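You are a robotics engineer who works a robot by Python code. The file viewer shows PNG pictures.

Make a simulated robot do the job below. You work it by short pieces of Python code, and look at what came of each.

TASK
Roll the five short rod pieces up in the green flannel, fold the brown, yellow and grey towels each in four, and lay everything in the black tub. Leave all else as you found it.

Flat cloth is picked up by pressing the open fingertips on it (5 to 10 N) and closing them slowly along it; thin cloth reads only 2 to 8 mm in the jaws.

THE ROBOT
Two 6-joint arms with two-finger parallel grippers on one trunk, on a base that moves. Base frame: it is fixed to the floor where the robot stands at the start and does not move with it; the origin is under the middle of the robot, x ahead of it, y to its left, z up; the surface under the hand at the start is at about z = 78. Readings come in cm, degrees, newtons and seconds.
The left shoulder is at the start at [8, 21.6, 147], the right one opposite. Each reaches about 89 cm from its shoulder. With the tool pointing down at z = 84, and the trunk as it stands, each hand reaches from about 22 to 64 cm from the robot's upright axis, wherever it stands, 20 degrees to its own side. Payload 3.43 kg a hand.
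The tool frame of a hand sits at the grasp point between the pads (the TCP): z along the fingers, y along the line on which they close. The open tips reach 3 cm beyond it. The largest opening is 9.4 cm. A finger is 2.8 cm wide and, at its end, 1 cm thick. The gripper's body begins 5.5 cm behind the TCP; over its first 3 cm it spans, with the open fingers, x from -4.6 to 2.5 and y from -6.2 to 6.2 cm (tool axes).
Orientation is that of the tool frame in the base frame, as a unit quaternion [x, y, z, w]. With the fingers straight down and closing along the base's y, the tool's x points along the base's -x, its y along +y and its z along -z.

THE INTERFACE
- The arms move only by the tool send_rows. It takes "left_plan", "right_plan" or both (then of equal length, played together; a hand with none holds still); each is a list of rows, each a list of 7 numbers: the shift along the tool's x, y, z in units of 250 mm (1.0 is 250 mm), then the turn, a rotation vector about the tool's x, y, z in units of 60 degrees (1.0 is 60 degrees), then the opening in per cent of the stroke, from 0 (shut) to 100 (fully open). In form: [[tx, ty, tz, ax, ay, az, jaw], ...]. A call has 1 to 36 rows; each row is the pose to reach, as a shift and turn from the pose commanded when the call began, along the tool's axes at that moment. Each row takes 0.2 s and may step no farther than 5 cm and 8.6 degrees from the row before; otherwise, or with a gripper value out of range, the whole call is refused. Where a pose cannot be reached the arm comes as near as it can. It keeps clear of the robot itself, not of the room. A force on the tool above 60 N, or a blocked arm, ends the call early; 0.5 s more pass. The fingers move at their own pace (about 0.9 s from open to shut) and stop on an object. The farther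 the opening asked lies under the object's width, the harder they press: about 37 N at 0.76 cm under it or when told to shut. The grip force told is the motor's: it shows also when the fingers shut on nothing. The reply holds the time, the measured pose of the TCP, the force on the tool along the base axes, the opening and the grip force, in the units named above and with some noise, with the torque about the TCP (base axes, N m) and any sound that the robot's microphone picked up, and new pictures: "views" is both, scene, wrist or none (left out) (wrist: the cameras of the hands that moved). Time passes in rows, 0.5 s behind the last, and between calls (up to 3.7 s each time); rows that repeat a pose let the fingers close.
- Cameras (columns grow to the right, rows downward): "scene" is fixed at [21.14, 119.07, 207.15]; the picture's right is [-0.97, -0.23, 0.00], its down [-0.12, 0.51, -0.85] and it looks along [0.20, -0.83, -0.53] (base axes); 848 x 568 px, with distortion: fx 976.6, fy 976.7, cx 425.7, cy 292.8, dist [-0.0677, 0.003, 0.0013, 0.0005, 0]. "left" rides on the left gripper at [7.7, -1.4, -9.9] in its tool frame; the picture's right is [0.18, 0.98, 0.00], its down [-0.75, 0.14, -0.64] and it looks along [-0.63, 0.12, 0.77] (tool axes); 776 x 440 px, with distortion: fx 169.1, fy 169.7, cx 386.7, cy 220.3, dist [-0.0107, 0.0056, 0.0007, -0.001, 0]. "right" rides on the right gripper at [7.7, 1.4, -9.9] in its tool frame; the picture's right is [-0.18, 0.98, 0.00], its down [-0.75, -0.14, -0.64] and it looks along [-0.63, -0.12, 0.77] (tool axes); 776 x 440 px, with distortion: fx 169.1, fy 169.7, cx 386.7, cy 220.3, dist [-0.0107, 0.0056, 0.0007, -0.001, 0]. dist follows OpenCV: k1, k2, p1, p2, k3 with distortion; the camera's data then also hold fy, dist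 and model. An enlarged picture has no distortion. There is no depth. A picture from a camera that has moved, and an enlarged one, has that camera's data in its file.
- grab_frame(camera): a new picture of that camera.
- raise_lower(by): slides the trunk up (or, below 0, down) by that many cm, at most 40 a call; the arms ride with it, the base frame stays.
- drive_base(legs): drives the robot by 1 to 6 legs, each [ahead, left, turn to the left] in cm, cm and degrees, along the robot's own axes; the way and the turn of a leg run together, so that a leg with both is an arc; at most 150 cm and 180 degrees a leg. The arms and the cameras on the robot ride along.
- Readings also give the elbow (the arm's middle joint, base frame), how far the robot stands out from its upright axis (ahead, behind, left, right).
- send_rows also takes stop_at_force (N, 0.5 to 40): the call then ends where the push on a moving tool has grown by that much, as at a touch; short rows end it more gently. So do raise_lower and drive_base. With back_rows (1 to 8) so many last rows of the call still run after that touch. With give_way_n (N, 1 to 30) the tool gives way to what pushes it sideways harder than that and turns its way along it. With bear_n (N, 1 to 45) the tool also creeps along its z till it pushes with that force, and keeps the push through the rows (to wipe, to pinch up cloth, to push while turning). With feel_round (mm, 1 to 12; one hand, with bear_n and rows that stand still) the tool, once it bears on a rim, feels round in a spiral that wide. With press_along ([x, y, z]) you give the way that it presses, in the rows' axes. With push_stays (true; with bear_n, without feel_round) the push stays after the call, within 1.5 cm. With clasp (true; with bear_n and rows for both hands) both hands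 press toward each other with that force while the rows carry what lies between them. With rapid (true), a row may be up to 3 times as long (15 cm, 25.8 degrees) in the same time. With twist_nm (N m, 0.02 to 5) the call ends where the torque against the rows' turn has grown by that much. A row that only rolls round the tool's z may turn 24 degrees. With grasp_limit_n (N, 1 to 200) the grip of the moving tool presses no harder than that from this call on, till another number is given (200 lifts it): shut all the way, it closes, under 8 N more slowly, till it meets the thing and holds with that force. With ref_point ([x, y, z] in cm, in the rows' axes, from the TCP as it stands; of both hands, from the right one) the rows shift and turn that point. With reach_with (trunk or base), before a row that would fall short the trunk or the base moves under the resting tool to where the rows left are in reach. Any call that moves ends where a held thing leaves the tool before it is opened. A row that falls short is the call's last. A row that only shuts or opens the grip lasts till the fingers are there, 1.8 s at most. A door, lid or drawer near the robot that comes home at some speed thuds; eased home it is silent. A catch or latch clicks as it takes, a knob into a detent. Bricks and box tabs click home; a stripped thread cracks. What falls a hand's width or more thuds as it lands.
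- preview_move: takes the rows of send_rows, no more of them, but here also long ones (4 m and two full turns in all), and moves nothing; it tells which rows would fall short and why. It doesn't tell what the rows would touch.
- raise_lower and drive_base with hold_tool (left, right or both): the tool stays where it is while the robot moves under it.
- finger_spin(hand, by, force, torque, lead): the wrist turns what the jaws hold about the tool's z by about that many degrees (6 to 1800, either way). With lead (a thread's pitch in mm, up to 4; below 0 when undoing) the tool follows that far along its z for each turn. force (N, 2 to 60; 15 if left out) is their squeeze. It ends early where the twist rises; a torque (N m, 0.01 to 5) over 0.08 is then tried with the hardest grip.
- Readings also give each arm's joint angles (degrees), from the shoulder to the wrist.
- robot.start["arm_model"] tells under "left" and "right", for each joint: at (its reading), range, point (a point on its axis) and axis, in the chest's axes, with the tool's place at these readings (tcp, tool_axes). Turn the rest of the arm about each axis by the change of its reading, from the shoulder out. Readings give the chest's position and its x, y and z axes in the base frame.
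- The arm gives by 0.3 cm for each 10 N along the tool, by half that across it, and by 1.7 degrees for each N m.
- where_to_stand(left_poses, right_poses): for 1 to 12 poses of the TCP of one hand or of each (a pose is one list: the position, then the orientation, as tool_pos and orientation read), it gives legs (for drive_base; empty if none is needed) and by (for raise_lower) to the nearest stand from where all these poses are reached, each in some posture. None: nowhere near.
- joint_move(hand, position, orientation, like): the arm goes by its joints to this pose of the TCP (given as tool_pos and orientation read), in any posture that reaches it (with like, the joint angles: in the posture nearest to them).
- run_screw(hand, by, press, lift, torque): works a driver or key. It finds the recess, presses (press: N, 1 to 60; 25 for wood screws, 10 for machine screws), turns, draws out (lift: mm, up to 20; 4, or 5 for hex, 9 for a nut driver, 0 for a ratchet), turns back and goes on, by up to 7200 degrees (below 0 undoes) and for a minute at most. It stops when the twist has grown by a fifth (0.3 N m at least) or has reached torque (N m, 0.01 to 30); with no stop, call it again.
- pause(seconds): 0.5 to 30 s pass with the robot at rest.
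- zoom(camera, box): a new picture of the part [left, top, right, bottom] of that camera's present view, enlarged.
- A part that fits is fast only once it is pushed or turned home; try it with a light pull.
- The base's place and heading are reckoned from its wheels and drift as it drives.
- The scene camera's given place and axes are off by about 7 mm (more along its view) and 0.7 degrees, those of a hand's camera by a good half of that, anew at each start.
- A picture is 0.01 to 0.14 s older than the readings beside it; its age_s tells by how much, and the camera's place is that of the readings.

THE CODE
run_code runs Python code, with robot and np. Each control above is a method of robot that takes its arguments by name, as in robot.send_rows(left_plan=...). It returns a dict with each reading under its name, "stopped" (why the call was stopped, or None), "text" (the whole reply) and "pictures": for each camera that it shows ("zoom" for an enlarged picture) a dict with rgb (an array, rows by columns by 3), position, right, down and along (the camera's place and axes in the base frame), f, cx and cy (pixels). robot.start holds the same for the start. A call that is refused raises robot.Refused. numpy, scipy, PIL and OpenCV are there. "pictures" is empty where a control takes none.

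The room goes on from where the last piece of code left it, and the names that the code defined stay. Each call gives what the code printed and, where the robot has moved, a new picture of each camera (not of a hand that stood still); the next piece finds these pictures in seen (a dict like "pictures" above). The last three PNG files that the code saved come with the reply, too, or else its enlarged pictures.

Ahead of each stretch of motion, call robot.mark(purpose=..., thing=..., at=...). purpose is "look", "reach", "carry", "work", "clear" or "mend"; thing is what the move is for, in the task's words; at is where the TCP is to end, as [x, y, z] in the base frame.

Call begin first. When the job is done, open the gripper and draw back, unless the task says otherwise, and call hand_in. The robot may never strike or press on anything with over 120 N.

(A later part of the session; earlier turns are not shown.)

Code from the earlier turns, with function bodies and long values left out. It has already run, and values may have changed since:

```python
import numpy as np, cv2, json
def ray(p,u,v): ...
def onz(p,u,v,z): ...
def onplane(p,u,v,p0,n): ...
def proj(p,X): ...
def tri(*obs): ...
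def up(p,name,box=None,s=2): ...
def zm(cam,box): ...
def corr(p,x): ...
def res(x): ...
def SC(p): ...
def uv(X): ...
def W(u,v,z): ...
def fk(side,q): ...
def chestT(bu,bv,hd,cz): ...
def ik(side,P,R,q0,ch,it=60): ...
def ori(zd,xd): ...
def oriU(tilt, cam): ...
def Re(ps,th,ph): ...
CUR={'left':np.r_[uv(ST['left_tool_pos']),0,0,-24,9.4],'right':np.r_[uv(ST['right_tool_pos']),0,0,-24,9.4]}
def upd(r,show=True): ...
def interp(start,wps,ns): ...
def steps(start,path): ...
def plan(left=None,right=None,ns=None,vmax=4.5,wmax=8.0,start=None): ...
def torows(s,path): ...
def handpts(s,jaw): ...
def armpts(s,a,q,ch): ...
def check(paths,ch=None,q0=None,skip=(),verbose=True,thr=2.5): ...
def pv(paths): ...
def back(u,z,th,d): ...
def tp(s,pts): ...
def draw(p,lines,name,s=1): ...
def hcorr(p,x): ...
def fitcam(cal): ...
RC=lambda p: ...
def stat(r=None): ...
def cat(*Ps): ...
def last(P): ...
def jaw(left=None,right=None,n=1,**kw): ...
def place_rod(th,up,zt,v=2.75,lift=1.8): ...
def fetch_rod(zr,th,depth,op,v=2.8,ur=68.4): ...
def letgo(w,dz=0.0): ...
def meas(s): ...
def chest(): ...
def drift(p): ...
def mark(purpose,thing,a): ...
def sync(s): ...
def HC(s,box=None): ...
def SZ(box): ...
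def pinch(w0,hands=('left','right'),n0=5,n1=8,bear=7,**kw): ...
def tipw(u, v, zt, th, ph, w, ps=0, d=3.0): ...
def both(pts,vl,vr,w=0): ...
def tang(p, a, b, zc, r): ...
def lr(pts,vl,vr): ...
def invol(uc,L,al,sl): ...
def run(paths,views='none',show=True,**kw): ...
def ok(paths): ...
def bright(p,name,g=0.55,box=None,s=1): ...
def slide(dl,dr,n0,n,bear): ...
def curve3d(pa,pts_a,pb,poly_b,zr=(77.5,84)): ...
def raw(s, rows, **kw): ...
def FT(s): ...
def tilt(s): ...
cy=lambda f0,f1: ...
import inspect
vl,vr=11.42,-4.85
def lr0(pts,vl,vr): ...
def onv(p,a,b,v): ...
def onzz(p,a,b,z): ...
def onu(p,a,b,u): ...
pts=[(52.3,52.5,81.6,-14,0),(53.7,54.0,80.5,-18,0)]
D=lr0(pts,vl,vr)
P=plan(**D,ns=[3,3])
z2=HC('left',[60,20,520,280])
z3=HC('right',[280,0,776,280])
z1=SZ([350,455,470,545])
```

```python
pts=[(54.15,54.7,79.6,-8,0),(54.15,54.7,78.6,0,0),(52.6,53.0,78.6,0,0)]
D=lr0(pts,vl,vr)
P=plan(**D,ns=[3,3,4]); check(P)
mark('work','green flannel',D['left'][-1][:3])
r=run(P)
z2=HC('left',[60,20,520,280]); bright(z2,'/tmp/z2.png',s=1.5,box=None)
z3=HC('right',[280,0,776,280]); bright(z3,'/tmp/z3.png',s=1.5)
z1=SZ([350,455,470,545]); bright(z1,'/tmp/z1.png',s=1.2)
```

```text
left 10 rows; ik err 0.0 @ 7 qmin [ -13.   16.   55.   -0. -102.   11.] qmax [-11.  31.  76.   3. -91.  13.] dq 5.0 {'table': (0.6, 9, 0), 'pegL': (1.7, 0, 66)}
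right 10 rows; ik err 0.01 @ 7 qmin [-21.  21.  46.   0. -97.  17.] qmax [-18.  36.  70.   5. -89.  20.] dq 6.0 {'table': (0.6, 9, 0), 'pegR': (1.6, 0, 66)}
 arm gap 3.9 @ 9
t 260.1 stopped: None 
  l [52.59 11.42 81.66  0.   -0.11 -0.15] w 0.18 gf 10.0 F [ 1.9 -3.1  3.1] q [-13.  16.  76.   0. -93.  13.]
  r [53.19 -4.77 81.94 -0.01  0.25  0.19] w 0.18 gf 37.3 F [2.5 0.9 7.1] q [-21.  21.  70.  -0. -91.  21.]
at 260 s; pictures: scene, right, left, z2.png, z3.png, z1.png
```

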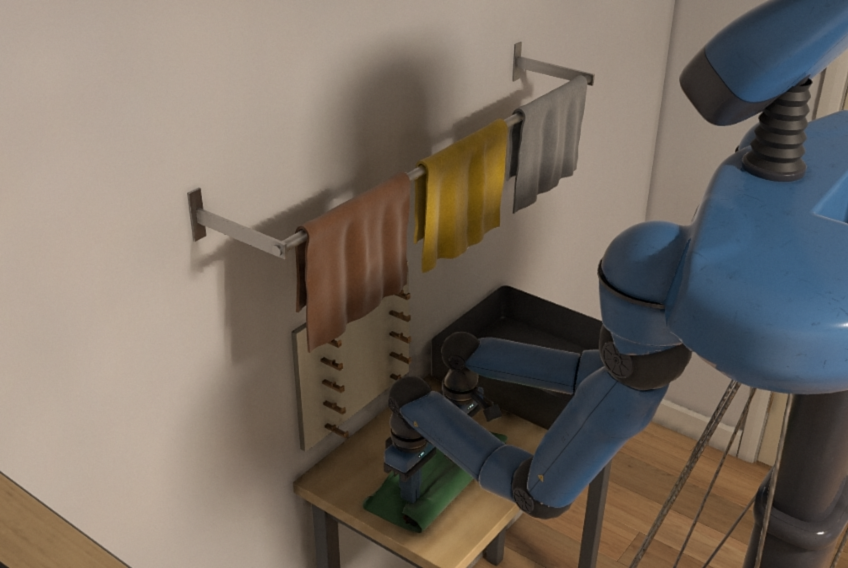

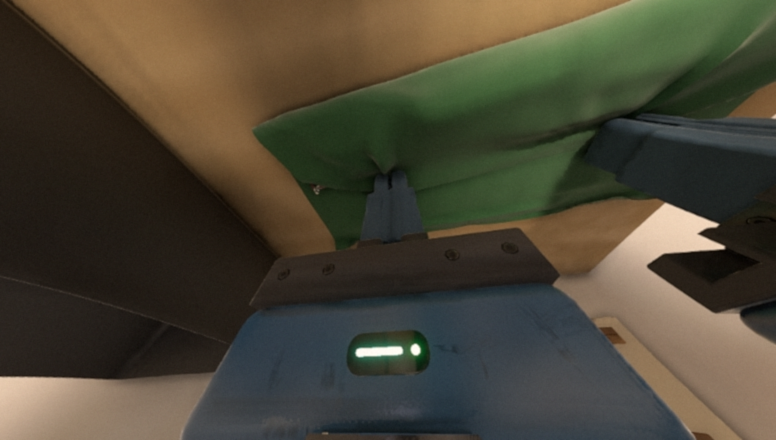

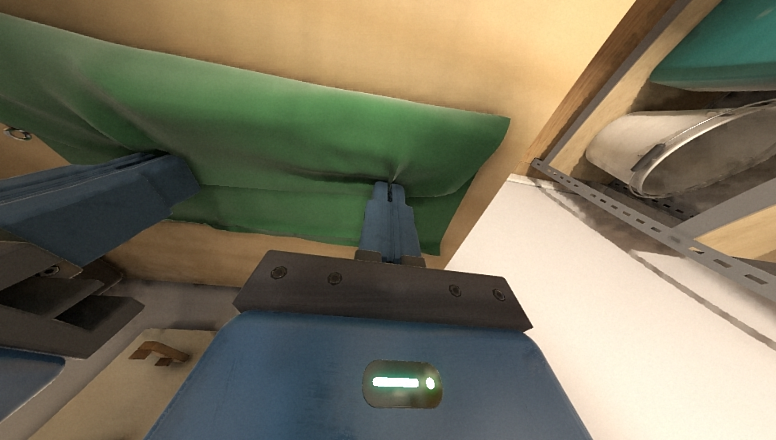

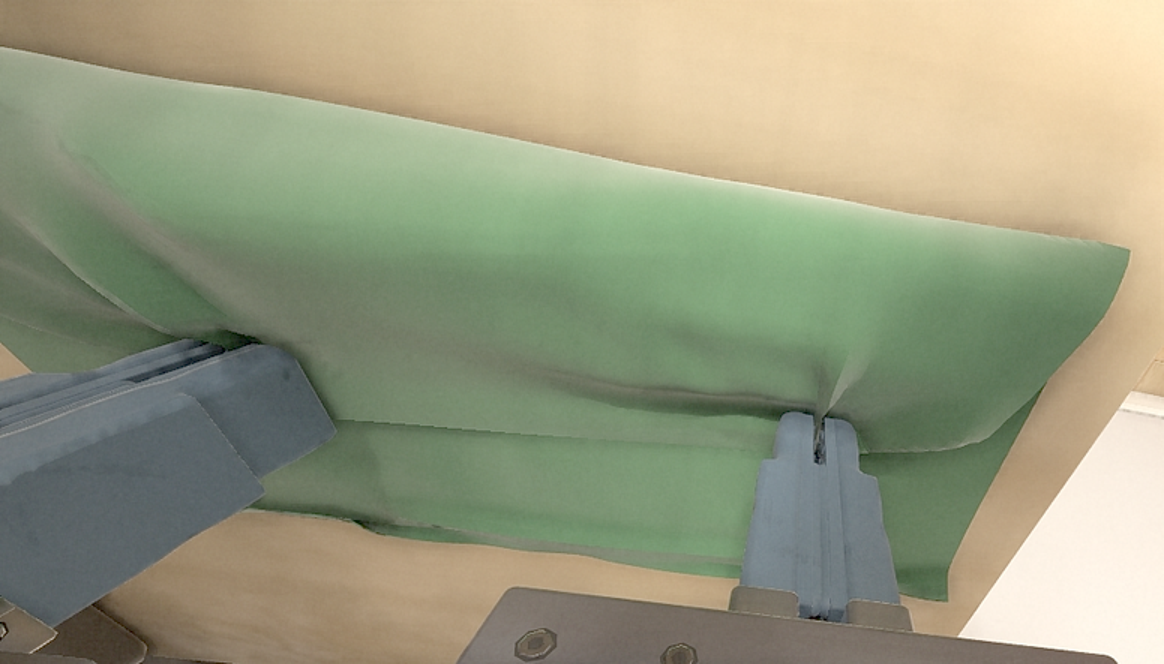

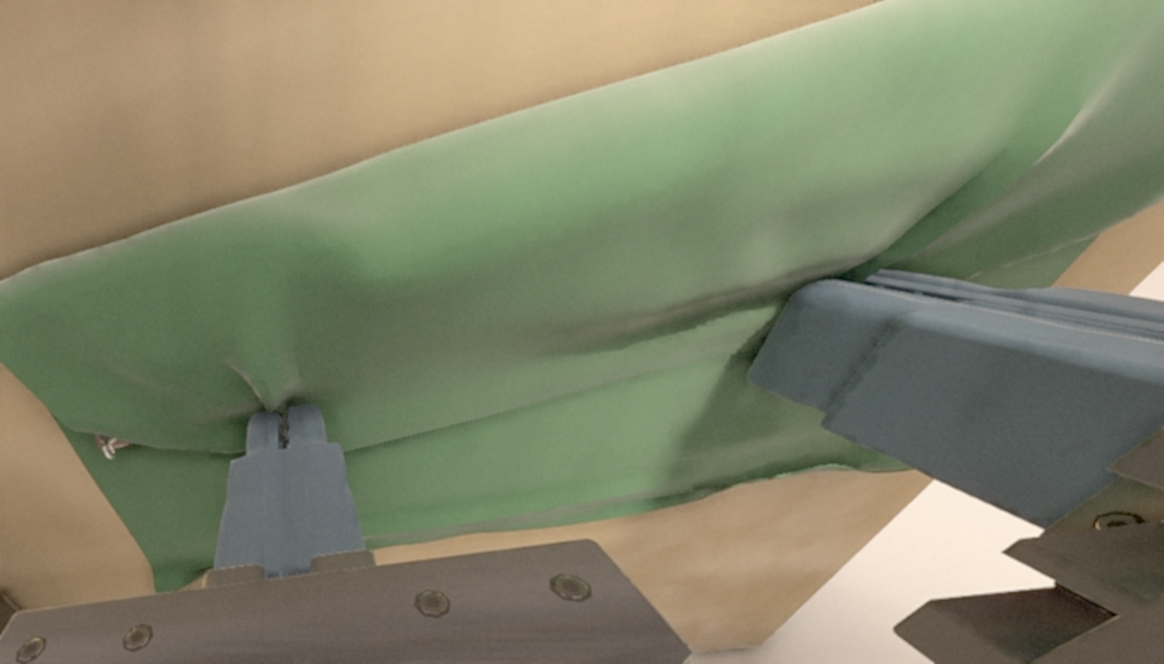

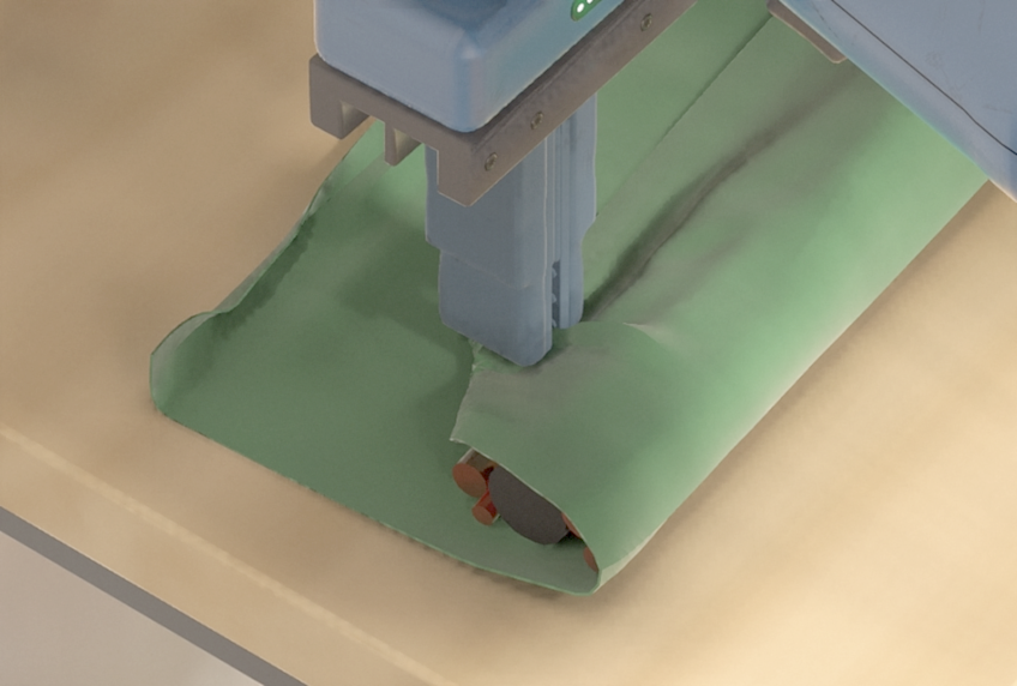

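```python
mark('clear','green flannel',[54,12.3,85.5])
sync() if sync.__code__.co_argcount==0 else [sync(s) for s in ('left','right')]
CUR['left'][6]=0.18; CUR['right'][6]=0.18
l=CUR['left'].copy(); r_=CUR['right'].copy()
P=plan(left=[[52.6,vl+0.3,l[2],0,0,0,1.2],[52.6,vl+0.9,l[2],0,0,0,2.4],[52.6,vl+0.9,l[2]+0.1,0,0,0,2.4],[53.3,vl+0.6,85.3,0,0,0,2.4]],
       right=[[53.2,vr-0.1,r_[2]+0.1,0,0,0,1.2],[53.2,vr-0.5,r_[2]+0.15,0,0,0,2.2],[53.2,vr-0.5,r_[2]+0.25,0,0,0,2.2],[53.9,vr-0.2,85.6,0,0,0,2.2]],ns=[3,3,1,4]); check(P)
r=run(P)
z2=HC('left',[60,20,520,280]); bright(z2,'/tmp/z2.png',s=1.5,box=None)
z3=HC('right',[280,0,776,280]); bright(z3,'/tmp/z3.png',s=1.5)
z1=SZ([350,455,470,545]); bright(z1,'/tmp/z1.png',s=1.2)
```

```text
left 11 rows; ik err 0.01 @ 7 qmin [-13.  16.  76.  -0. -99.  12.] qmax [-12.  17.  81.   0. -93.  13.] dq 2.0 {'table': (0.7, 5, 0)}
right 11 rows; ik err 0.0 @ 7 qmin [-21.  21.  70.  -0. -97.  20.] qmax [-20.  22.  75.   0. -91.  20.] dq 2.0 {'table': (1.0, 0, 37)}
 arm gap 3.9 @ 0
t 264.0 stopped: None 
  l [53.31 12.05 85.23  0.01  0.06 -0.14] w 2.44 gf 0.0 F [-0.1 -0.1  0.5] q [-12.  17.  82.  -0. -99.  12.]
  r [53.78 -5.06 85.23  0.07 -0.29 -0.09] w 2.29 gf 0.0 F [-0.8 -0.   0.5] q [-20.  22.  75.  -0. -97.  20.]
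at 264 s; pictures: scene, right, left, z2.png, z3.png, z1.png
```

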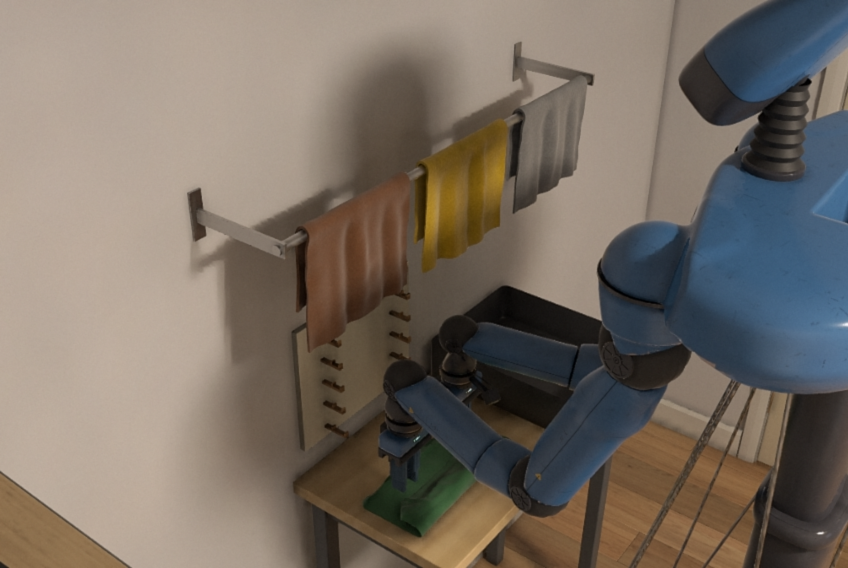

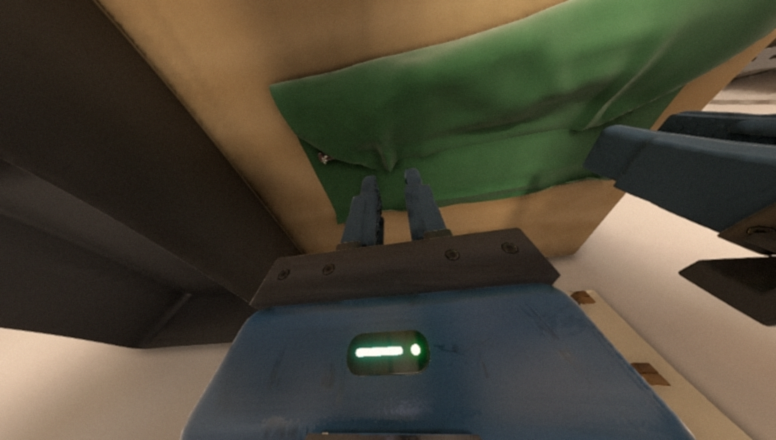

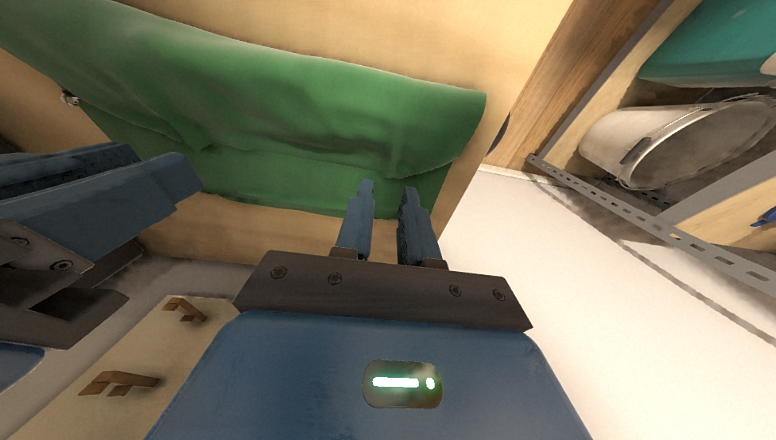

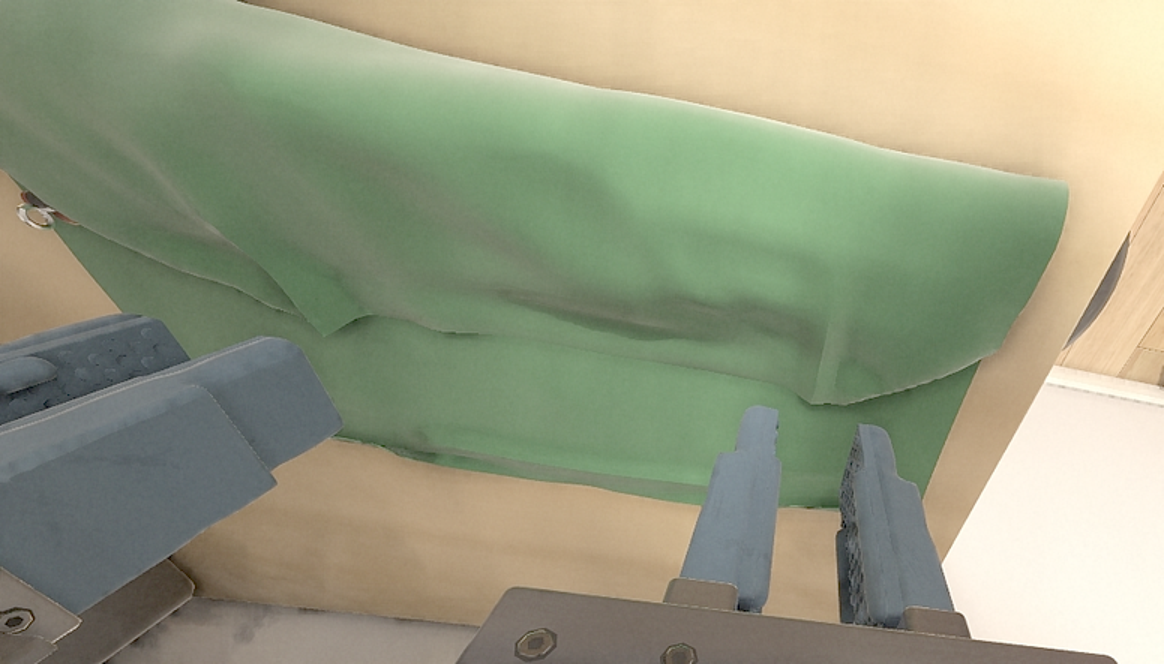

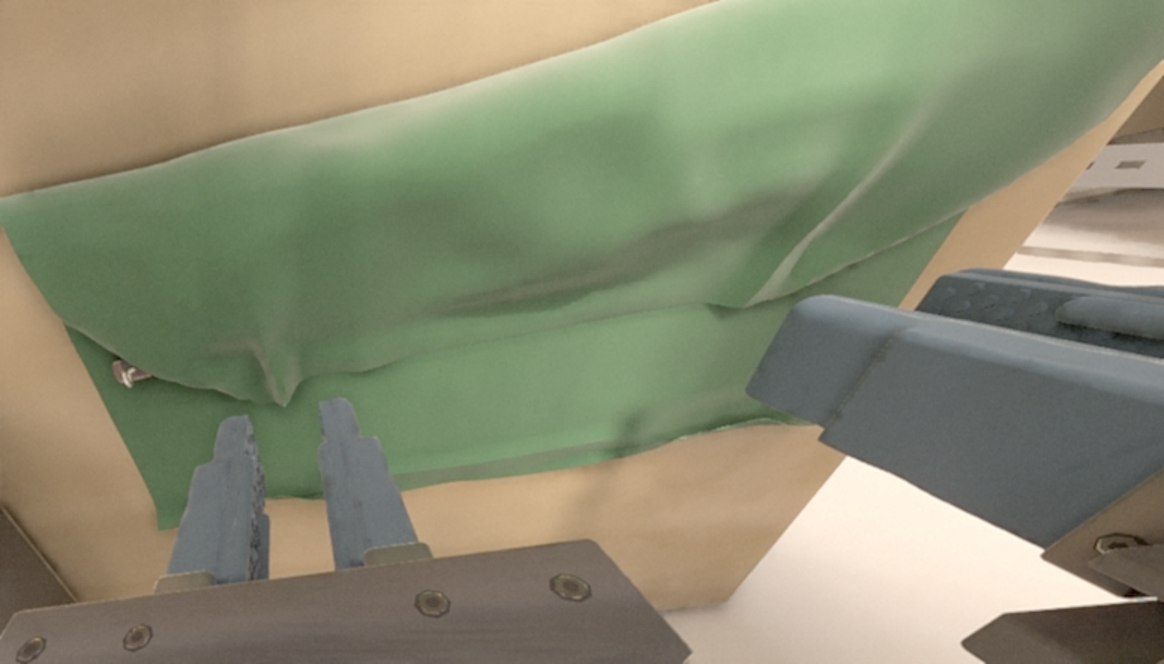

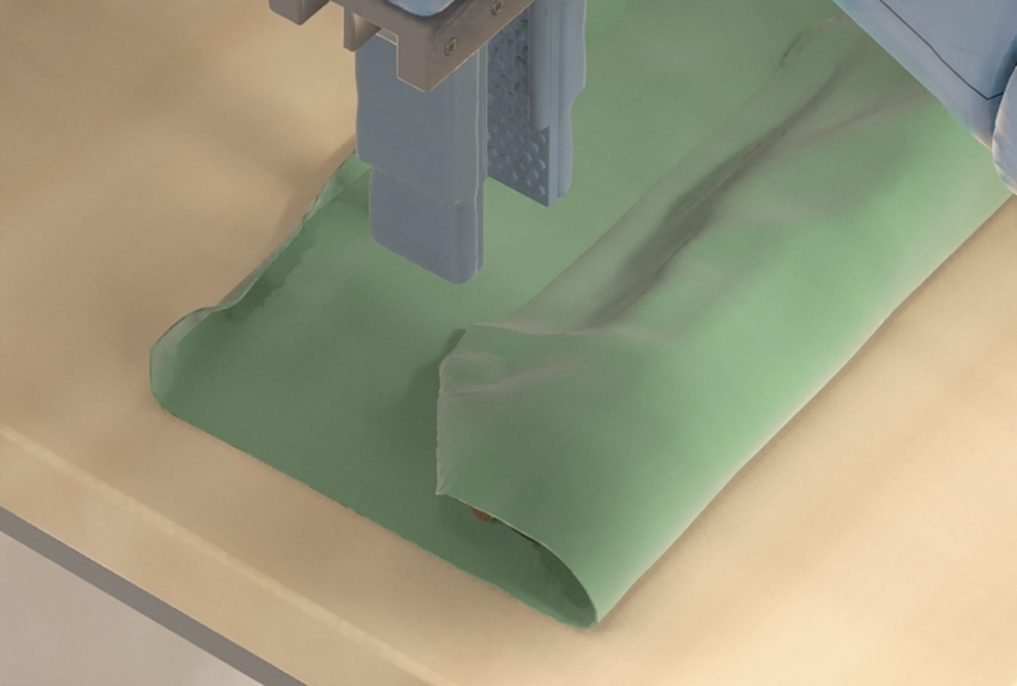

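```python
print('near', [np.round(onzz(z1,a/1.2,b/1.2,78.8),1) for a,b in [(597,618),(700,510),(850,358),(1010,200)]])
print('near R',[np.round(onzz(z3,a/1.5,b/1.5,79.3),1) for a,b in [(2,197),(160,163),(400,98),(660,15)]])
print('flap edge L',[np.round(onzz(z2,a/1.5,b/1.5,78.4),1) for a,b in [(450,332),(560,345),(700,368),(770,382)]])
print('flap edge R',[np.round(onzz(z3,a/1.5,b/1.5,78.4),1) for a,b in [(330,375),(430,350),(560,322),(700,303)]])
print('tip ring',np.round(uv(tri((z3,127/1.5,379/1.5),(z2,36/1.5,216/1.5))[0]),2))
print('pleat R',np.round(uv(tri((z3,286/1.5,406/1.5),(z2,326/1.5,336/1.5))[0]),2))
print('pleat L',np.round(uv(tri((z3,745/1.5,308/1.5),(z2,815/1.5,403/1.5))[0]),2))
print('corner R',np.round(onzz(z3,160/1.5,530/1.5,78.3),1))
print('far corner L',np.round(onzz(z1,160/1.2,408/1.2,78.2),2))
A=HC('left',[170,160,470,260]); bright(A,'/tmp/a.png',s=2)
B=HC('right',[320,150,640,250]); bright(B,'/tmp/b.png',s=2)
C=SZ([360,440,440,515]); bright(C,'/tmp/c.png',s=1.3)
print(A['rgb'].shape,B['rgb'].shape,C['rgb'].shape)
```

```text
near [array([44.9, 18.2, 78.8]), array([45. , 14. , 78.8]), array([45.2,  7.6, 78.8]), array([45.2,  0.6, 78.8])]
near R [array([ 45.5, -12.7,  79.3]), array([45.7, -7.7, 79.3]), array([45.6, -0.8, 79.3]), array([45.3,  5.6, 79.3])]
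flap edge L [array([53.2, -1.6, 78.4]), array([52.9,  2.4, 78.4]), array([52.8,  7.6, 78.4]), array([52.9, 10.4, 78.4])]
flap edge R [array([53.1, -3.3, 78.4]), array([52.8,  0.7, 78.4]), array([52.7,  5.5, 78.4]), array([52.9, 10.5, 78.4])]
tip ring [ 51.17 -10.9   80.13]
pleat R [53.71 -5.27 79.34]
pleat L [53.47 12.32 78.31]
corner R [ 60.  -13.4  78.3]
far corner L [57.79 18.77 78.2 ]
(443, 776, 3) (443, 776, 3) (572, 848, 3)
at 264 s; pictures: a.png, b.png, c.png
```

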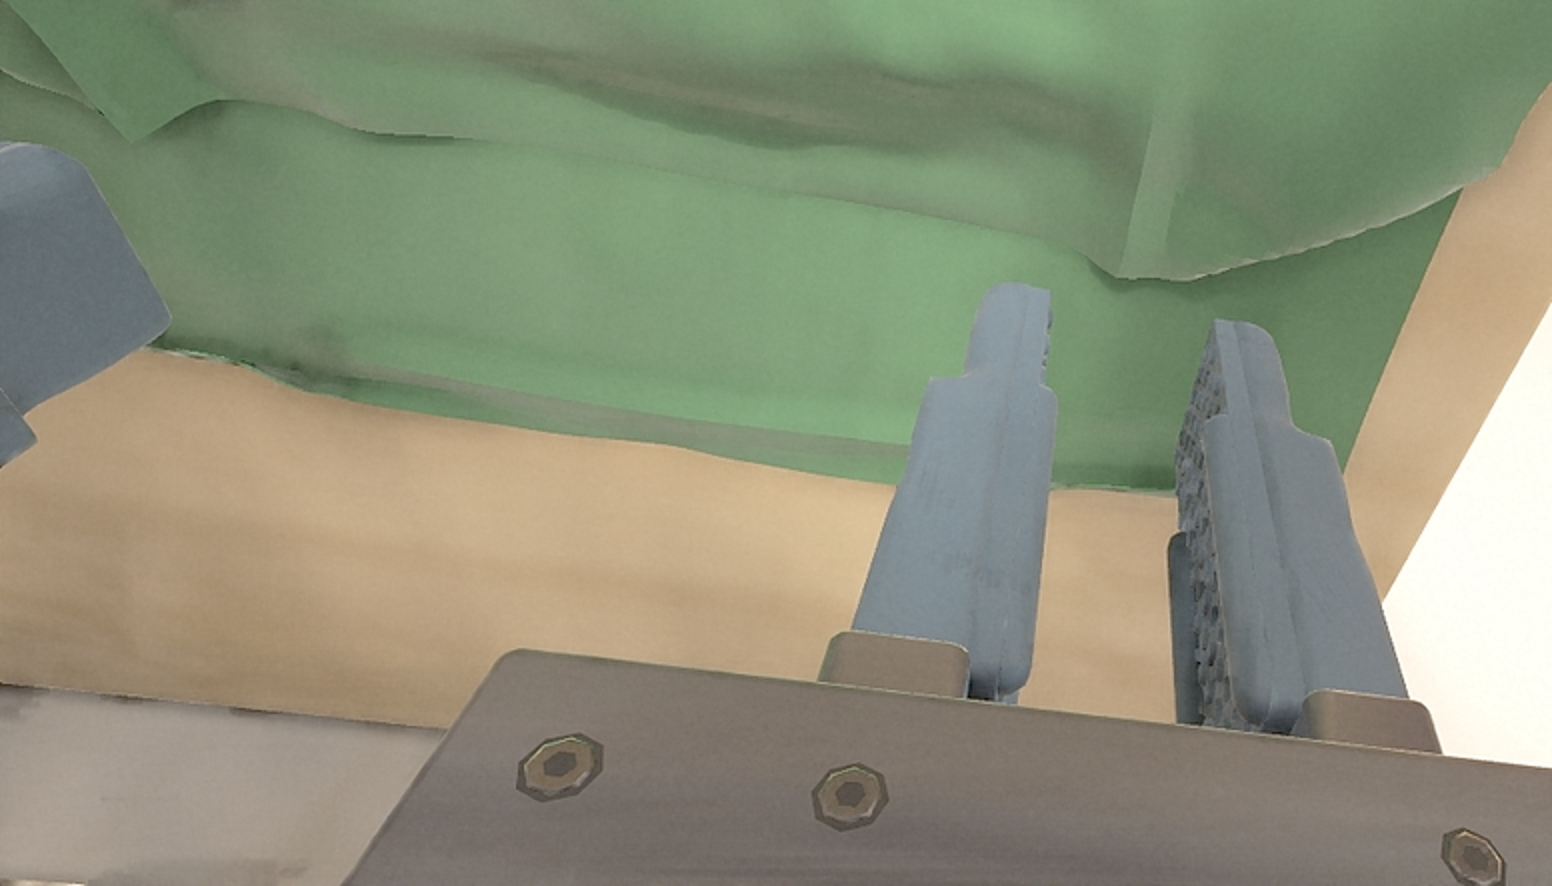

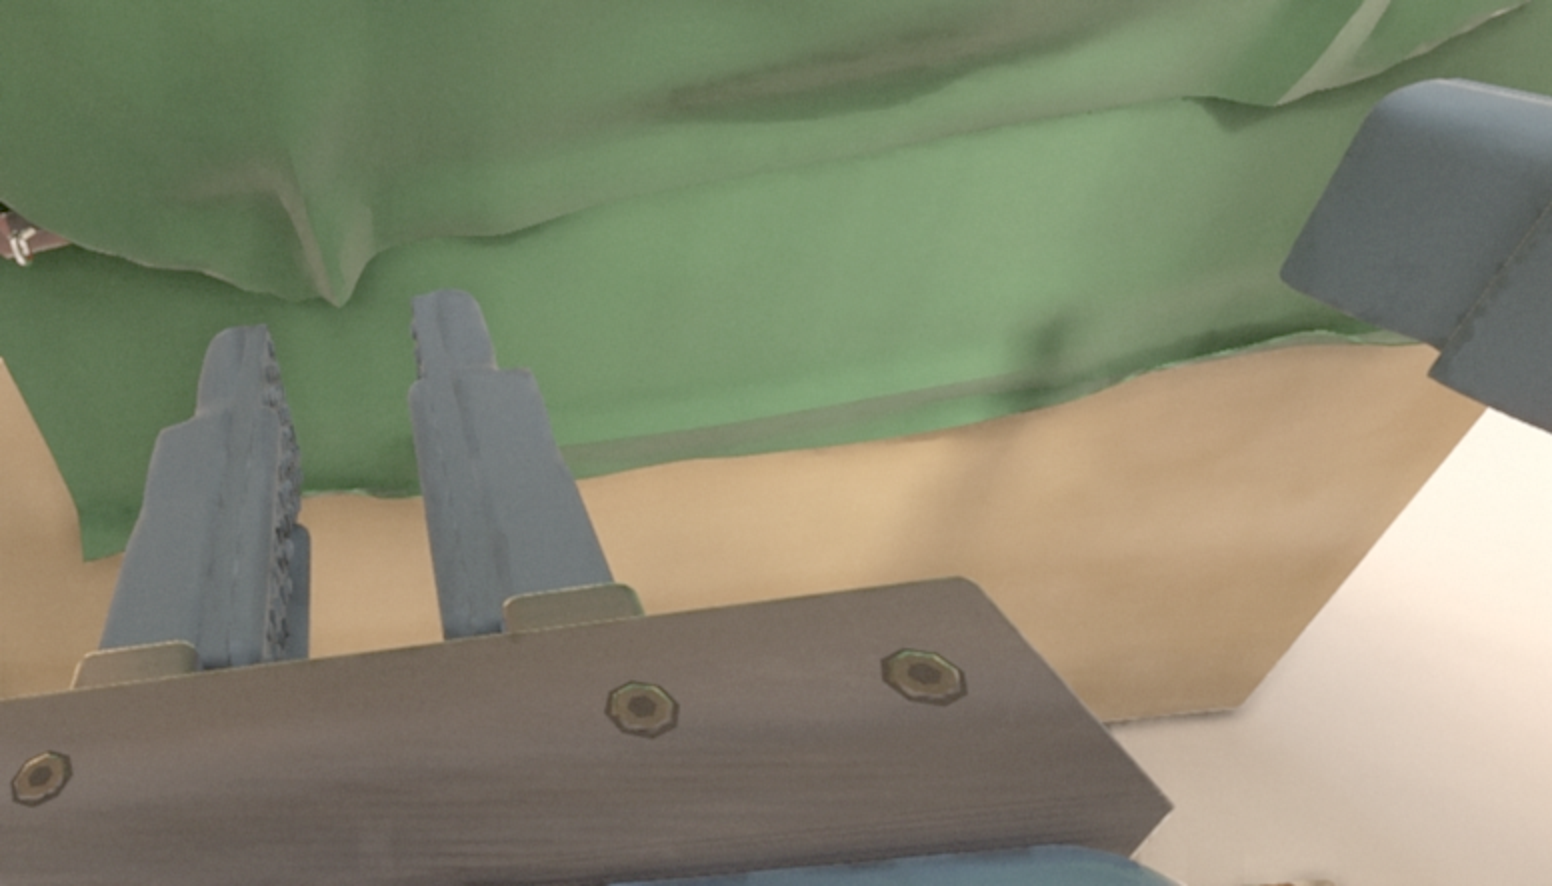

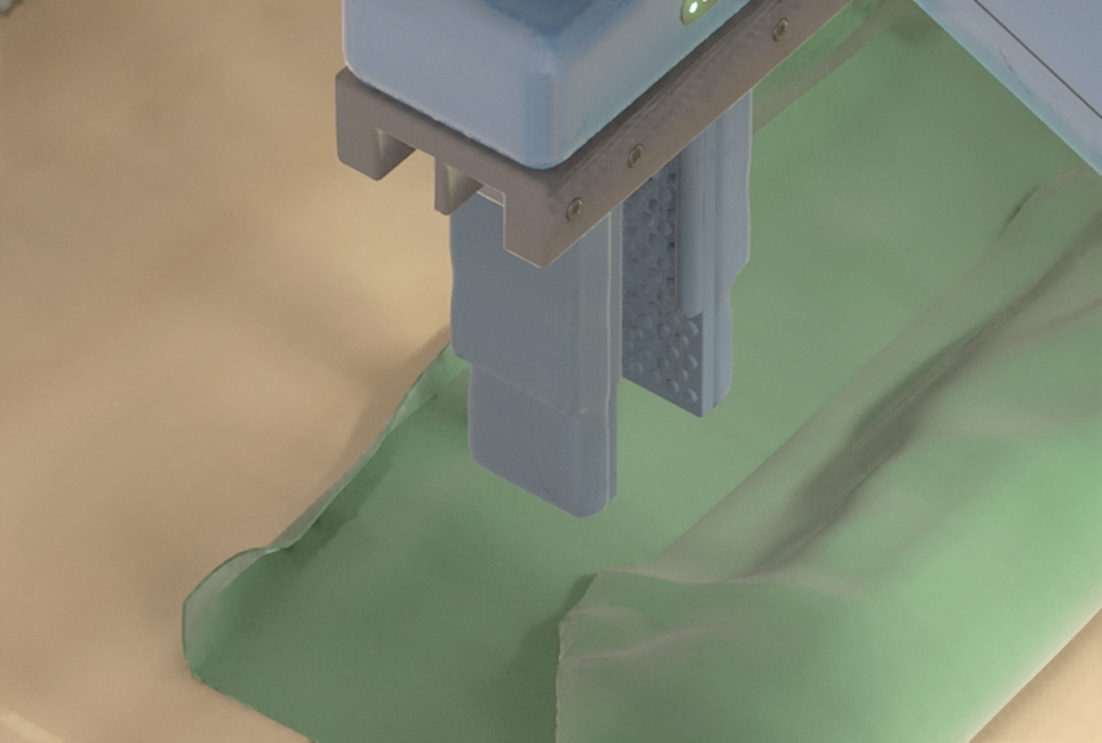

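```python
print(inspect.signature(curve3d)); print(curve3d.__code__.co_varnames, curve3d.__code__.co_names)
def c3(pa,pts,sa,pb,poly,sb,zr=(77.5,83)):
    # for each pixel in pa find the height at which it falls on the polyline in pb
    poly=np.array(poly,float)/sb; out=[]
    for a,b in pts:
        best=None
        for z in np.arange(zr[0],zr[1],0.03):
            X=onz(pa,a/sa,b/sa,z); q=np.array(proj(pb,X)).reshape(-1)[:2]
            d=min(np.linalg.norm(q-(p0+np.clip(np.dot(q-p0,p1-p0)/np.dot(p1-p0,p1-p0),0,1)*(p1-p0))) for p0,p1 in zip(poly[:-1],poly[1:]))
            if best is None or d<best[0]: best=(d,uv(X))
        out.append((np.round(best[1],2),round(best[0],1)))
    return out
polyA=[(160,349),(240,364),(300,390),(400,407),(550,435),(680,447),(800,472),(895,486),(1055,488),(1175,492)]
polyB=[(85,560),(125,552),(305,492),(420,495),(580,478),(700,459),(850,446),(1000,415),(1130,376),(1230,350),(1320,333),(1420,345)]
for o in c3(C,[(262,548),(290,540),(330,500),(370,450),(400,405),(425,372),(450,345),(790,62),(850,5)],1.3,A,polyA,2): print(o)
for o in c3(C,[(262,548),(290,540),(330,500),(370,450),(400,405),(425,372),(450,345),(790,62),(850,5)],1.3,B,polyB,2): print('B',o)
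print('base A',[np.round(onzz(A,a/2,b/2,78.2),1) for a,b in [(200,345),(350,368),(600,402),(900,442),(1100,465)]])
print('base B',[np.round(onzz(B,a/2,b/2,78.2),1) for a,b in [(350,480),(570,445),(800,410),(1000,378),(1200,335)]])
print('top B z79.3',[np.round(onzz(B,a/2,b/2,79.3),1) for a,b in polyB])
print('top A z79.3',[np.round(onzz(A,a/2,b/2,79.3),1) for a,b in polyA])
```

```text
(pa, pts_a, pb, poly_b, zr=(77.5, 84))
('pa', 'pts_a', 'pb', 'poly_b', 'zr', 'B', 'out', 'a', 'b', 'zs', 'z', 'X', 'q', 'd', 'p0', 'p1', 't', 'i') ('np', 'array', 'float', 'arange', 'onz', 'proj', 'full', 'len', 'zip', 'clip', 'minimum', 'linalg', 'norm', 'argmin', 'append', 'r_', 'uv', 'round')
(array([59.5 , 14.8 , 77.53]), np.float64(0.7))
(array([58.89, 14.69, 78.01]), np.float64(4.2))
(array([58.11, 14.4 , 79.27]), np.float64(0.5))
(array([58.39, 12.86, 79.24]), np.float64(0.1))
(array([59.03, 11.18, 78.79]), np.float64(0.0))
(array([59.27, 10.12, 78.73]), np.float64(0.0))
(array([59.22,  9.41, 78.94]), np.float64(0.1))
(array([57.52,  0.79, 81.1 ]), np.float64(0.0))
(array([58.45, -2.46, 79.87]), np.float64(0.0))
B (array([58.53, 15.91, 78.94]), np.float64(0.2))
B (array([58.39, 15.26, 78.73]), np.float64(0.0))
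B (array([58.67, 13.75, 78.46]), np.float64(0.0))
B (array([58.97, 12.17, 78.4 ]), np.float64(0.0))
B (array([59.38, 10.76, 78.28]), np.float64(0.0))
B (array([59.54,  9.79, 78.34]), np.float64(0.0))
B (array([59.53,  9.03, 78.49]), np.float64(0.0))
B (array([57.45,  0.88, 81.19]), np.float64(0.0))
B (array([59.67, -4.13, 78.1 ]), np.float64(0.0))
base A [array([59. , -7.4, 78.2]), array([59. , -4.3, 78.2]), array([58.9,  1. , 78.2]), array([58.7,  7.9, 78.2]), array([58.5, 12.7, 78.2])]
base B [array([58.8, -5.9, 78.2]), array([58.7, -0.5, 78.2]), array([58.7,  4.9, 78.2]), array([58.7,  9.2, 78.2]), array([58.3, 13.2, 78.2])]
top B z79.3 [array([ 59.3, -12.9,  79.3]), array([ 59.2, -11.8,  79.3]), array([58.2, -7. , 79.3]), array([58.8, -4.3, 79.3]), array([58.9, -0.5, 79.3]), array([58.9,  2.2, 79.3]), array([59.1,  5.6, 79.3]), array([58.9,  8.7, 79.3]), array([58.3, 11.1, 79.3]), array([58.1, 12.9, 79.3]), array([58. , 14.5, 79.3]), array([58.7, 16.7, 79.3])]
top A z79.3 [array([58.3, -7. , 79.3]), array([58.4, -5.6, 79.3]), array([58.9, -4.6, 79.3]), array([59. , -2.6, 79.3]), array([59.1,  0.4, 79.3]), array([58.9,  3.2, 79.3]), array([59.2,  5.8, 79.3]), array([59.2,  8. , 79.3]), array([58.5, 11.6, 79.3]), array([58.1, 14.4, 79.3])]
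at 264 s; pictures: none, as the robot has not moved
```

```python
[sync(s) for s in ('left','right')] if sync.__code__.co_argcount else sync()
vl,vr=10.0,-4.3
P=plan(left=[[58.6,vl,84.0,0,0,90,2.8],[58.9,vl,81.6,0,0,90,2.8]],right=[[58.6,vr,84.0,0,0,-90,2.8],[58.9,vr,81.6,0,0,-90,2.8]]); check(P); print(ok(P))
```

```text
left 19 rows; ik err 0.01 @ 10 qmin [-13.  17.  57.  -0. -99. -77.] qmax [-12.  29.  81.  -0. -86.  11.] dq 8.0 {'table': (0.6, 18, 0), 'pegL': (1.5, 18, 24)}
right 19 rows; ik err 0.01 @ 11 qmin [-20.  22.  50.   0. -97. -71.] qmax [-19.  33.  75.   0. -83.  19.] dq 8.0 {'table': (0.6, 18, 0), 'pegR': (1.5, 18, 54)}
 arm gap 3.0 @ 6
True
at 264 s; pictures: scene
```

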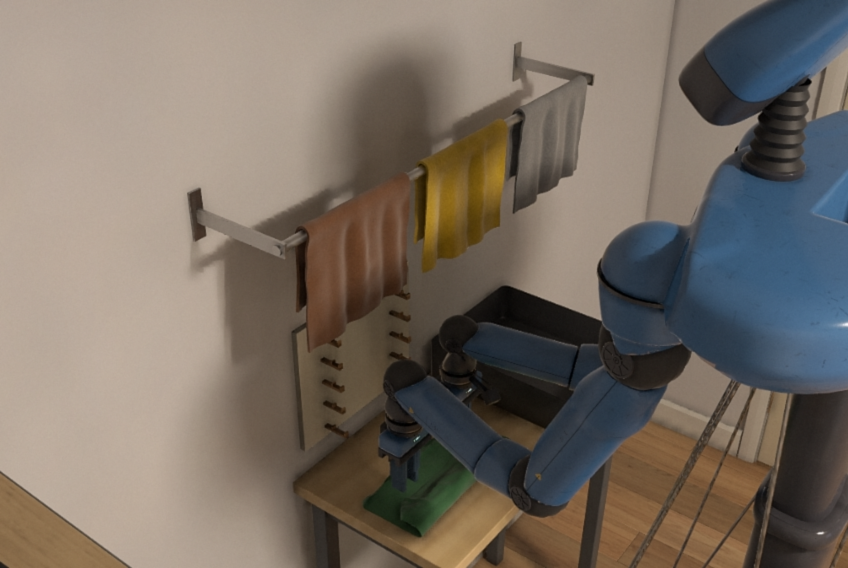

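```python
mark('reach','green flannel',[58.9,vl,81.6])
r=run(P)
z2=HC('left',[300,110,480,240]); bright(z2,'/tmp/z2.png',s=1.5,box=None)
z3=HC('right',[300,110,480,240]); bright(z3,'/tmp/z3.png',s=1.5)
z1=SZ([350,455,470,545]); bright(z1,'/tmp/z1.png',s=1.2)
```

```text
t 268.3 stopped: None 
  l [58.88  9.92 81.56  0.   -0.16 89.95] w 2.73 gf 0.0 F [ 1.2 -0.9  1. ] q [-13.  29.  57.   0. -86. -77.]
  r [ 58.84  -4.34  81.59   0.    -0.16 -89.8 ] w 2.89 gf 0.0 F [-0.3 -0.3 -1.1] q [-19.  33.  50.   0. -83. -71.]
at 268 s; pictures: scene, right, left, z2.png, z3.png, z1.png
```

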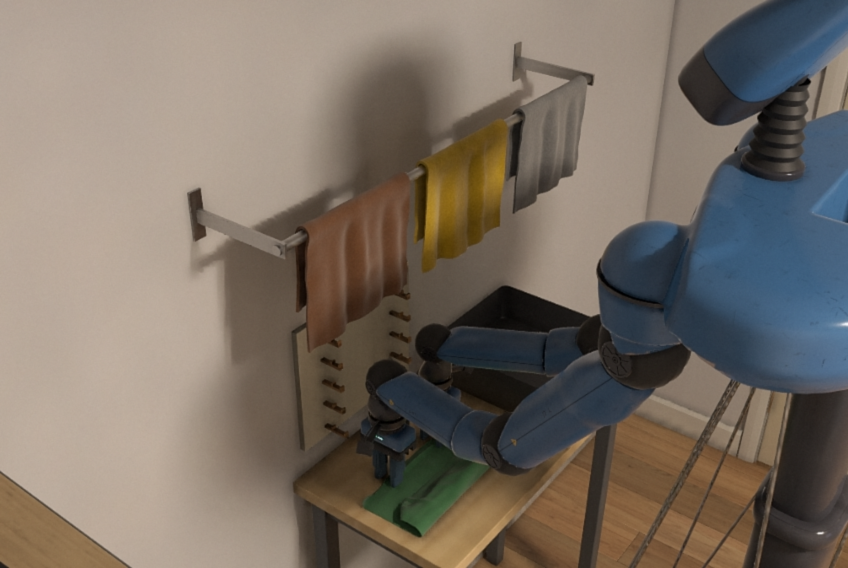

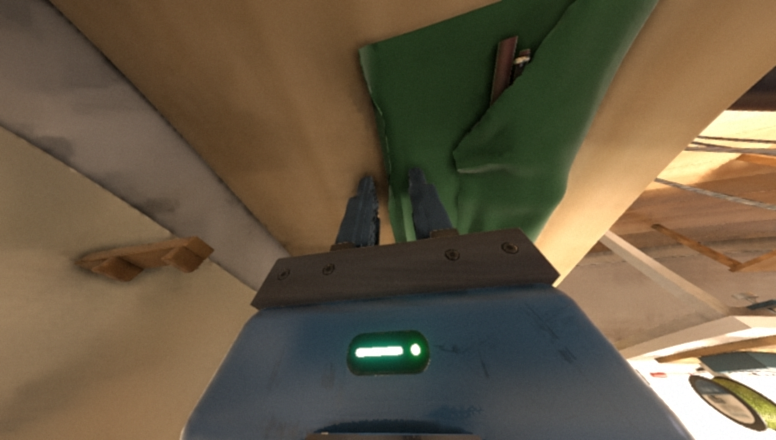

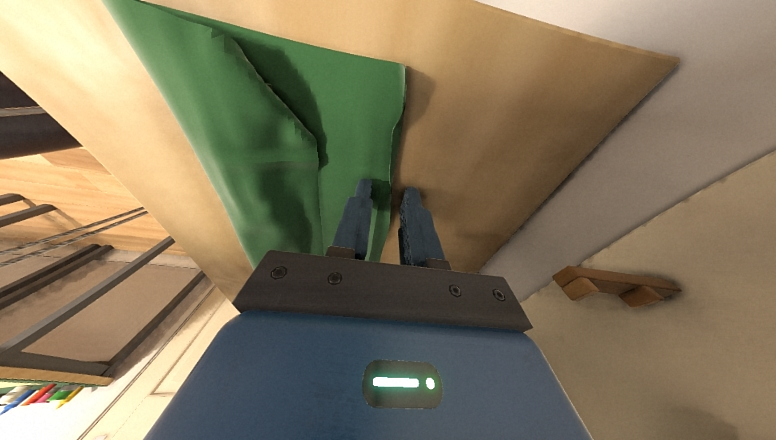

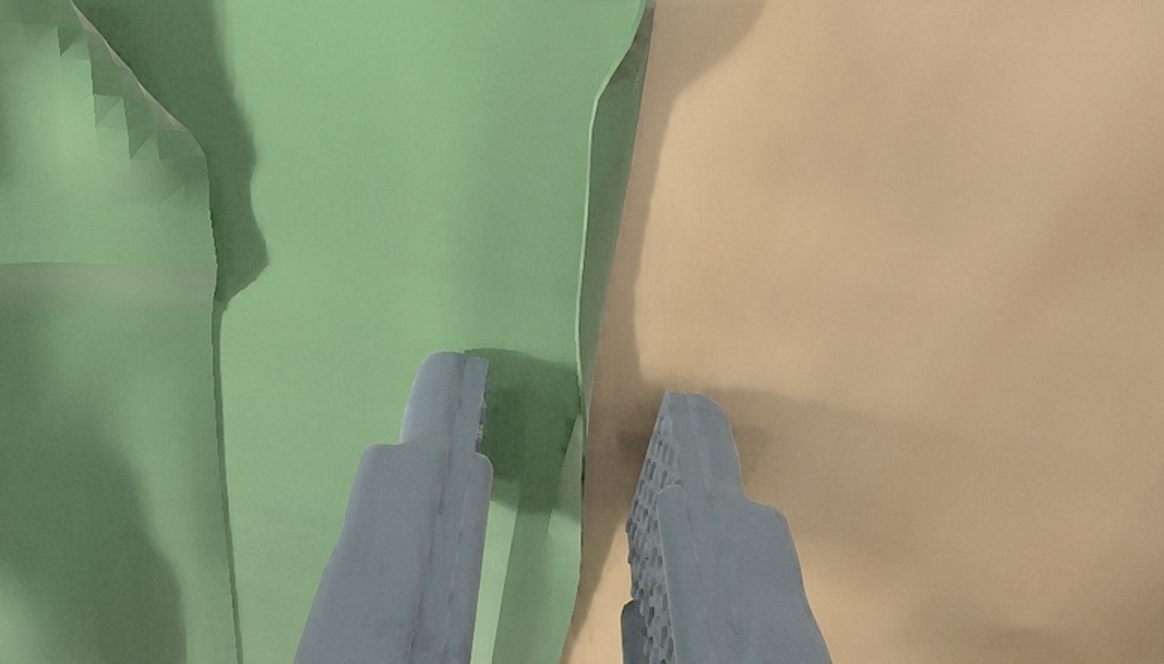

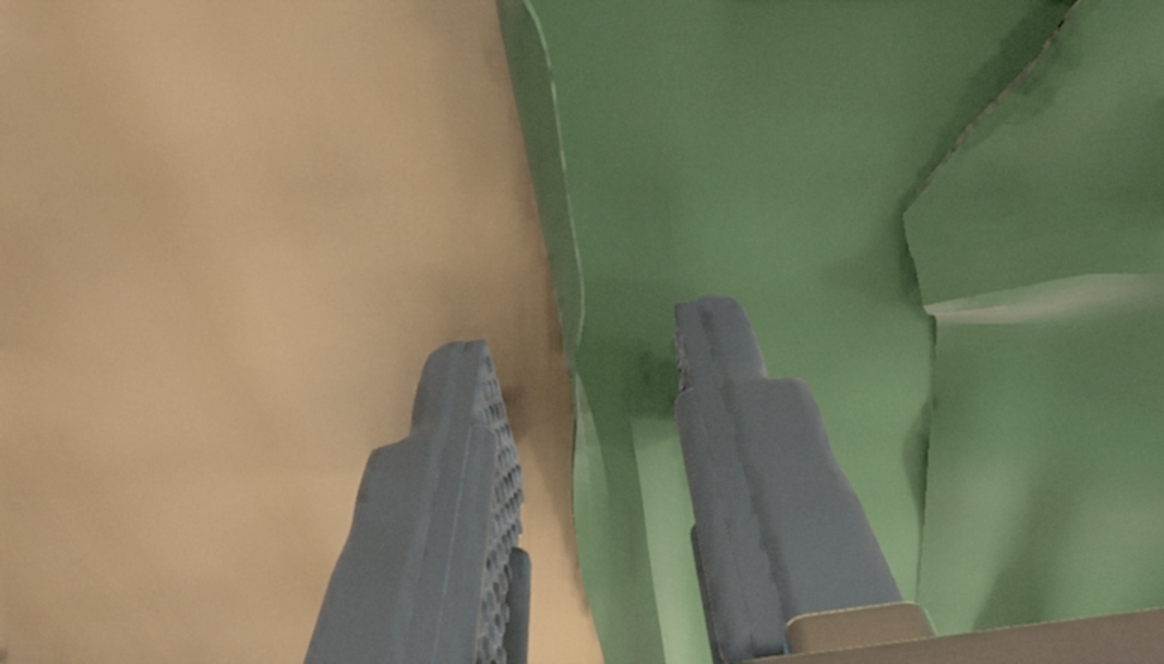

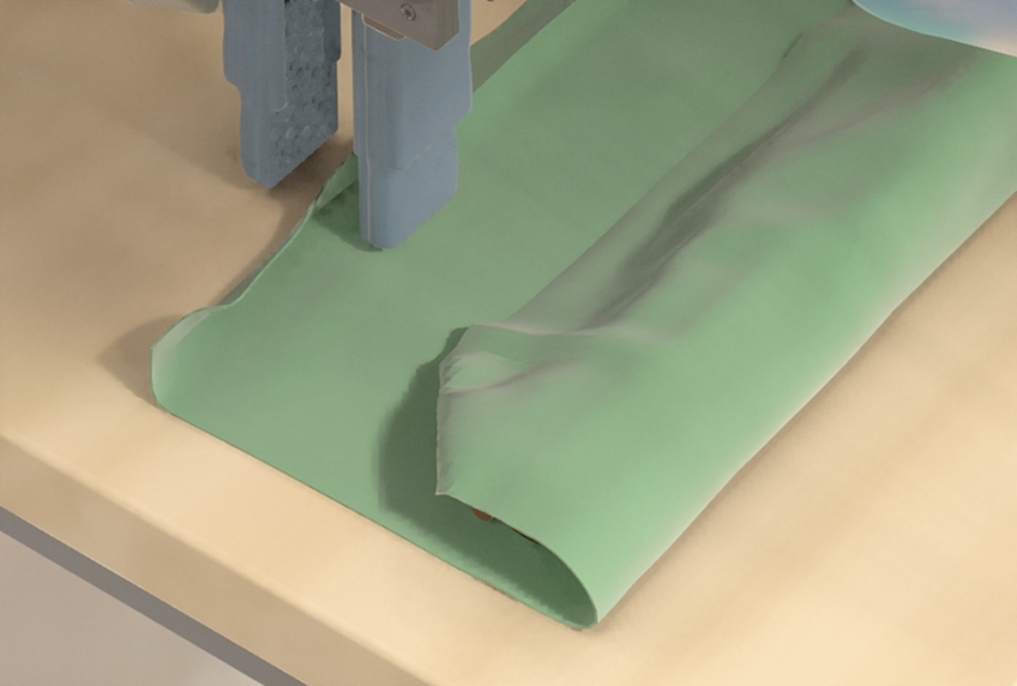

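```python
mark('work','green flannel',[58.7,vl,81.3])
P=plan(left=[[58.8,vl,81.3,0,0,90,2.4],[58.65,vl,81.3,0,0,90,0]],right=[[58.8,vr,81.28,0,0,-90,2.4],[58.65,vr,81.28,0,0,-90,0]],ns=[1,6])
for s in P: P[s]=list(P[s])+[P[s][-1]]*2
r=run(P)
z2=HC('left',[300,110,480,240]); bright(z2,'/tmp/z2.png',s=1.2,box=None)
z3=HC('right',[300,110,480,240]); bright(z3,'/tmp/z3.png',s=1.2)
z1=SZ([350,455,470,545]); bright(z1,'/tmp/z1.png',s=1.2)
```

```text
Traceback (most recent call last):
  File "code97", line 4, in <module>
    r=run(P)
  File "code39", line 5, in run
    args={s+'_plan':torows(s,p[part]) for s,p in paths.items()}
                             ~^^^^^^
TypeError: only integer scalar arrays can be converted to a scalar index
at 268 s; pictures: none, as the robot has not moved
```

```python
P={s:np.array(P[s]) for s in P}; print(P['left'].shape)
r=run(P)
z2=HC('left',[300,110,480,240]); bright(z2,'/tmp/z2.png',s=1.2,box=None)
z3=HC('right',[300,110,480,240]); bright(z3,'/tmp/z3.png',s=1.2)
z1=SZ([350,455,470,545]); bright(z1,'/tmp/z1.png',s=1.2)
```

```text
(9, 7)
t 271.5 stopped: None 
  l [58.64  9.99 81.32 -0.02  0.35 89.92] w 0.16 gf 36.5 F [ 0.7 -0.3  0.9] q [-13.  28.  58.   0. -86. -77.]
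  r [ 58.71  -4.29  81.23   0.     0.16 -90.05] w 0.16 gf 37.5 F [ 1.4 -0.5  0.2] q [-19.  32.  50.  -0. -83. -71.]
at 272 s; pictures: scene, right, left, z2.png, z3.png, z1.png
```

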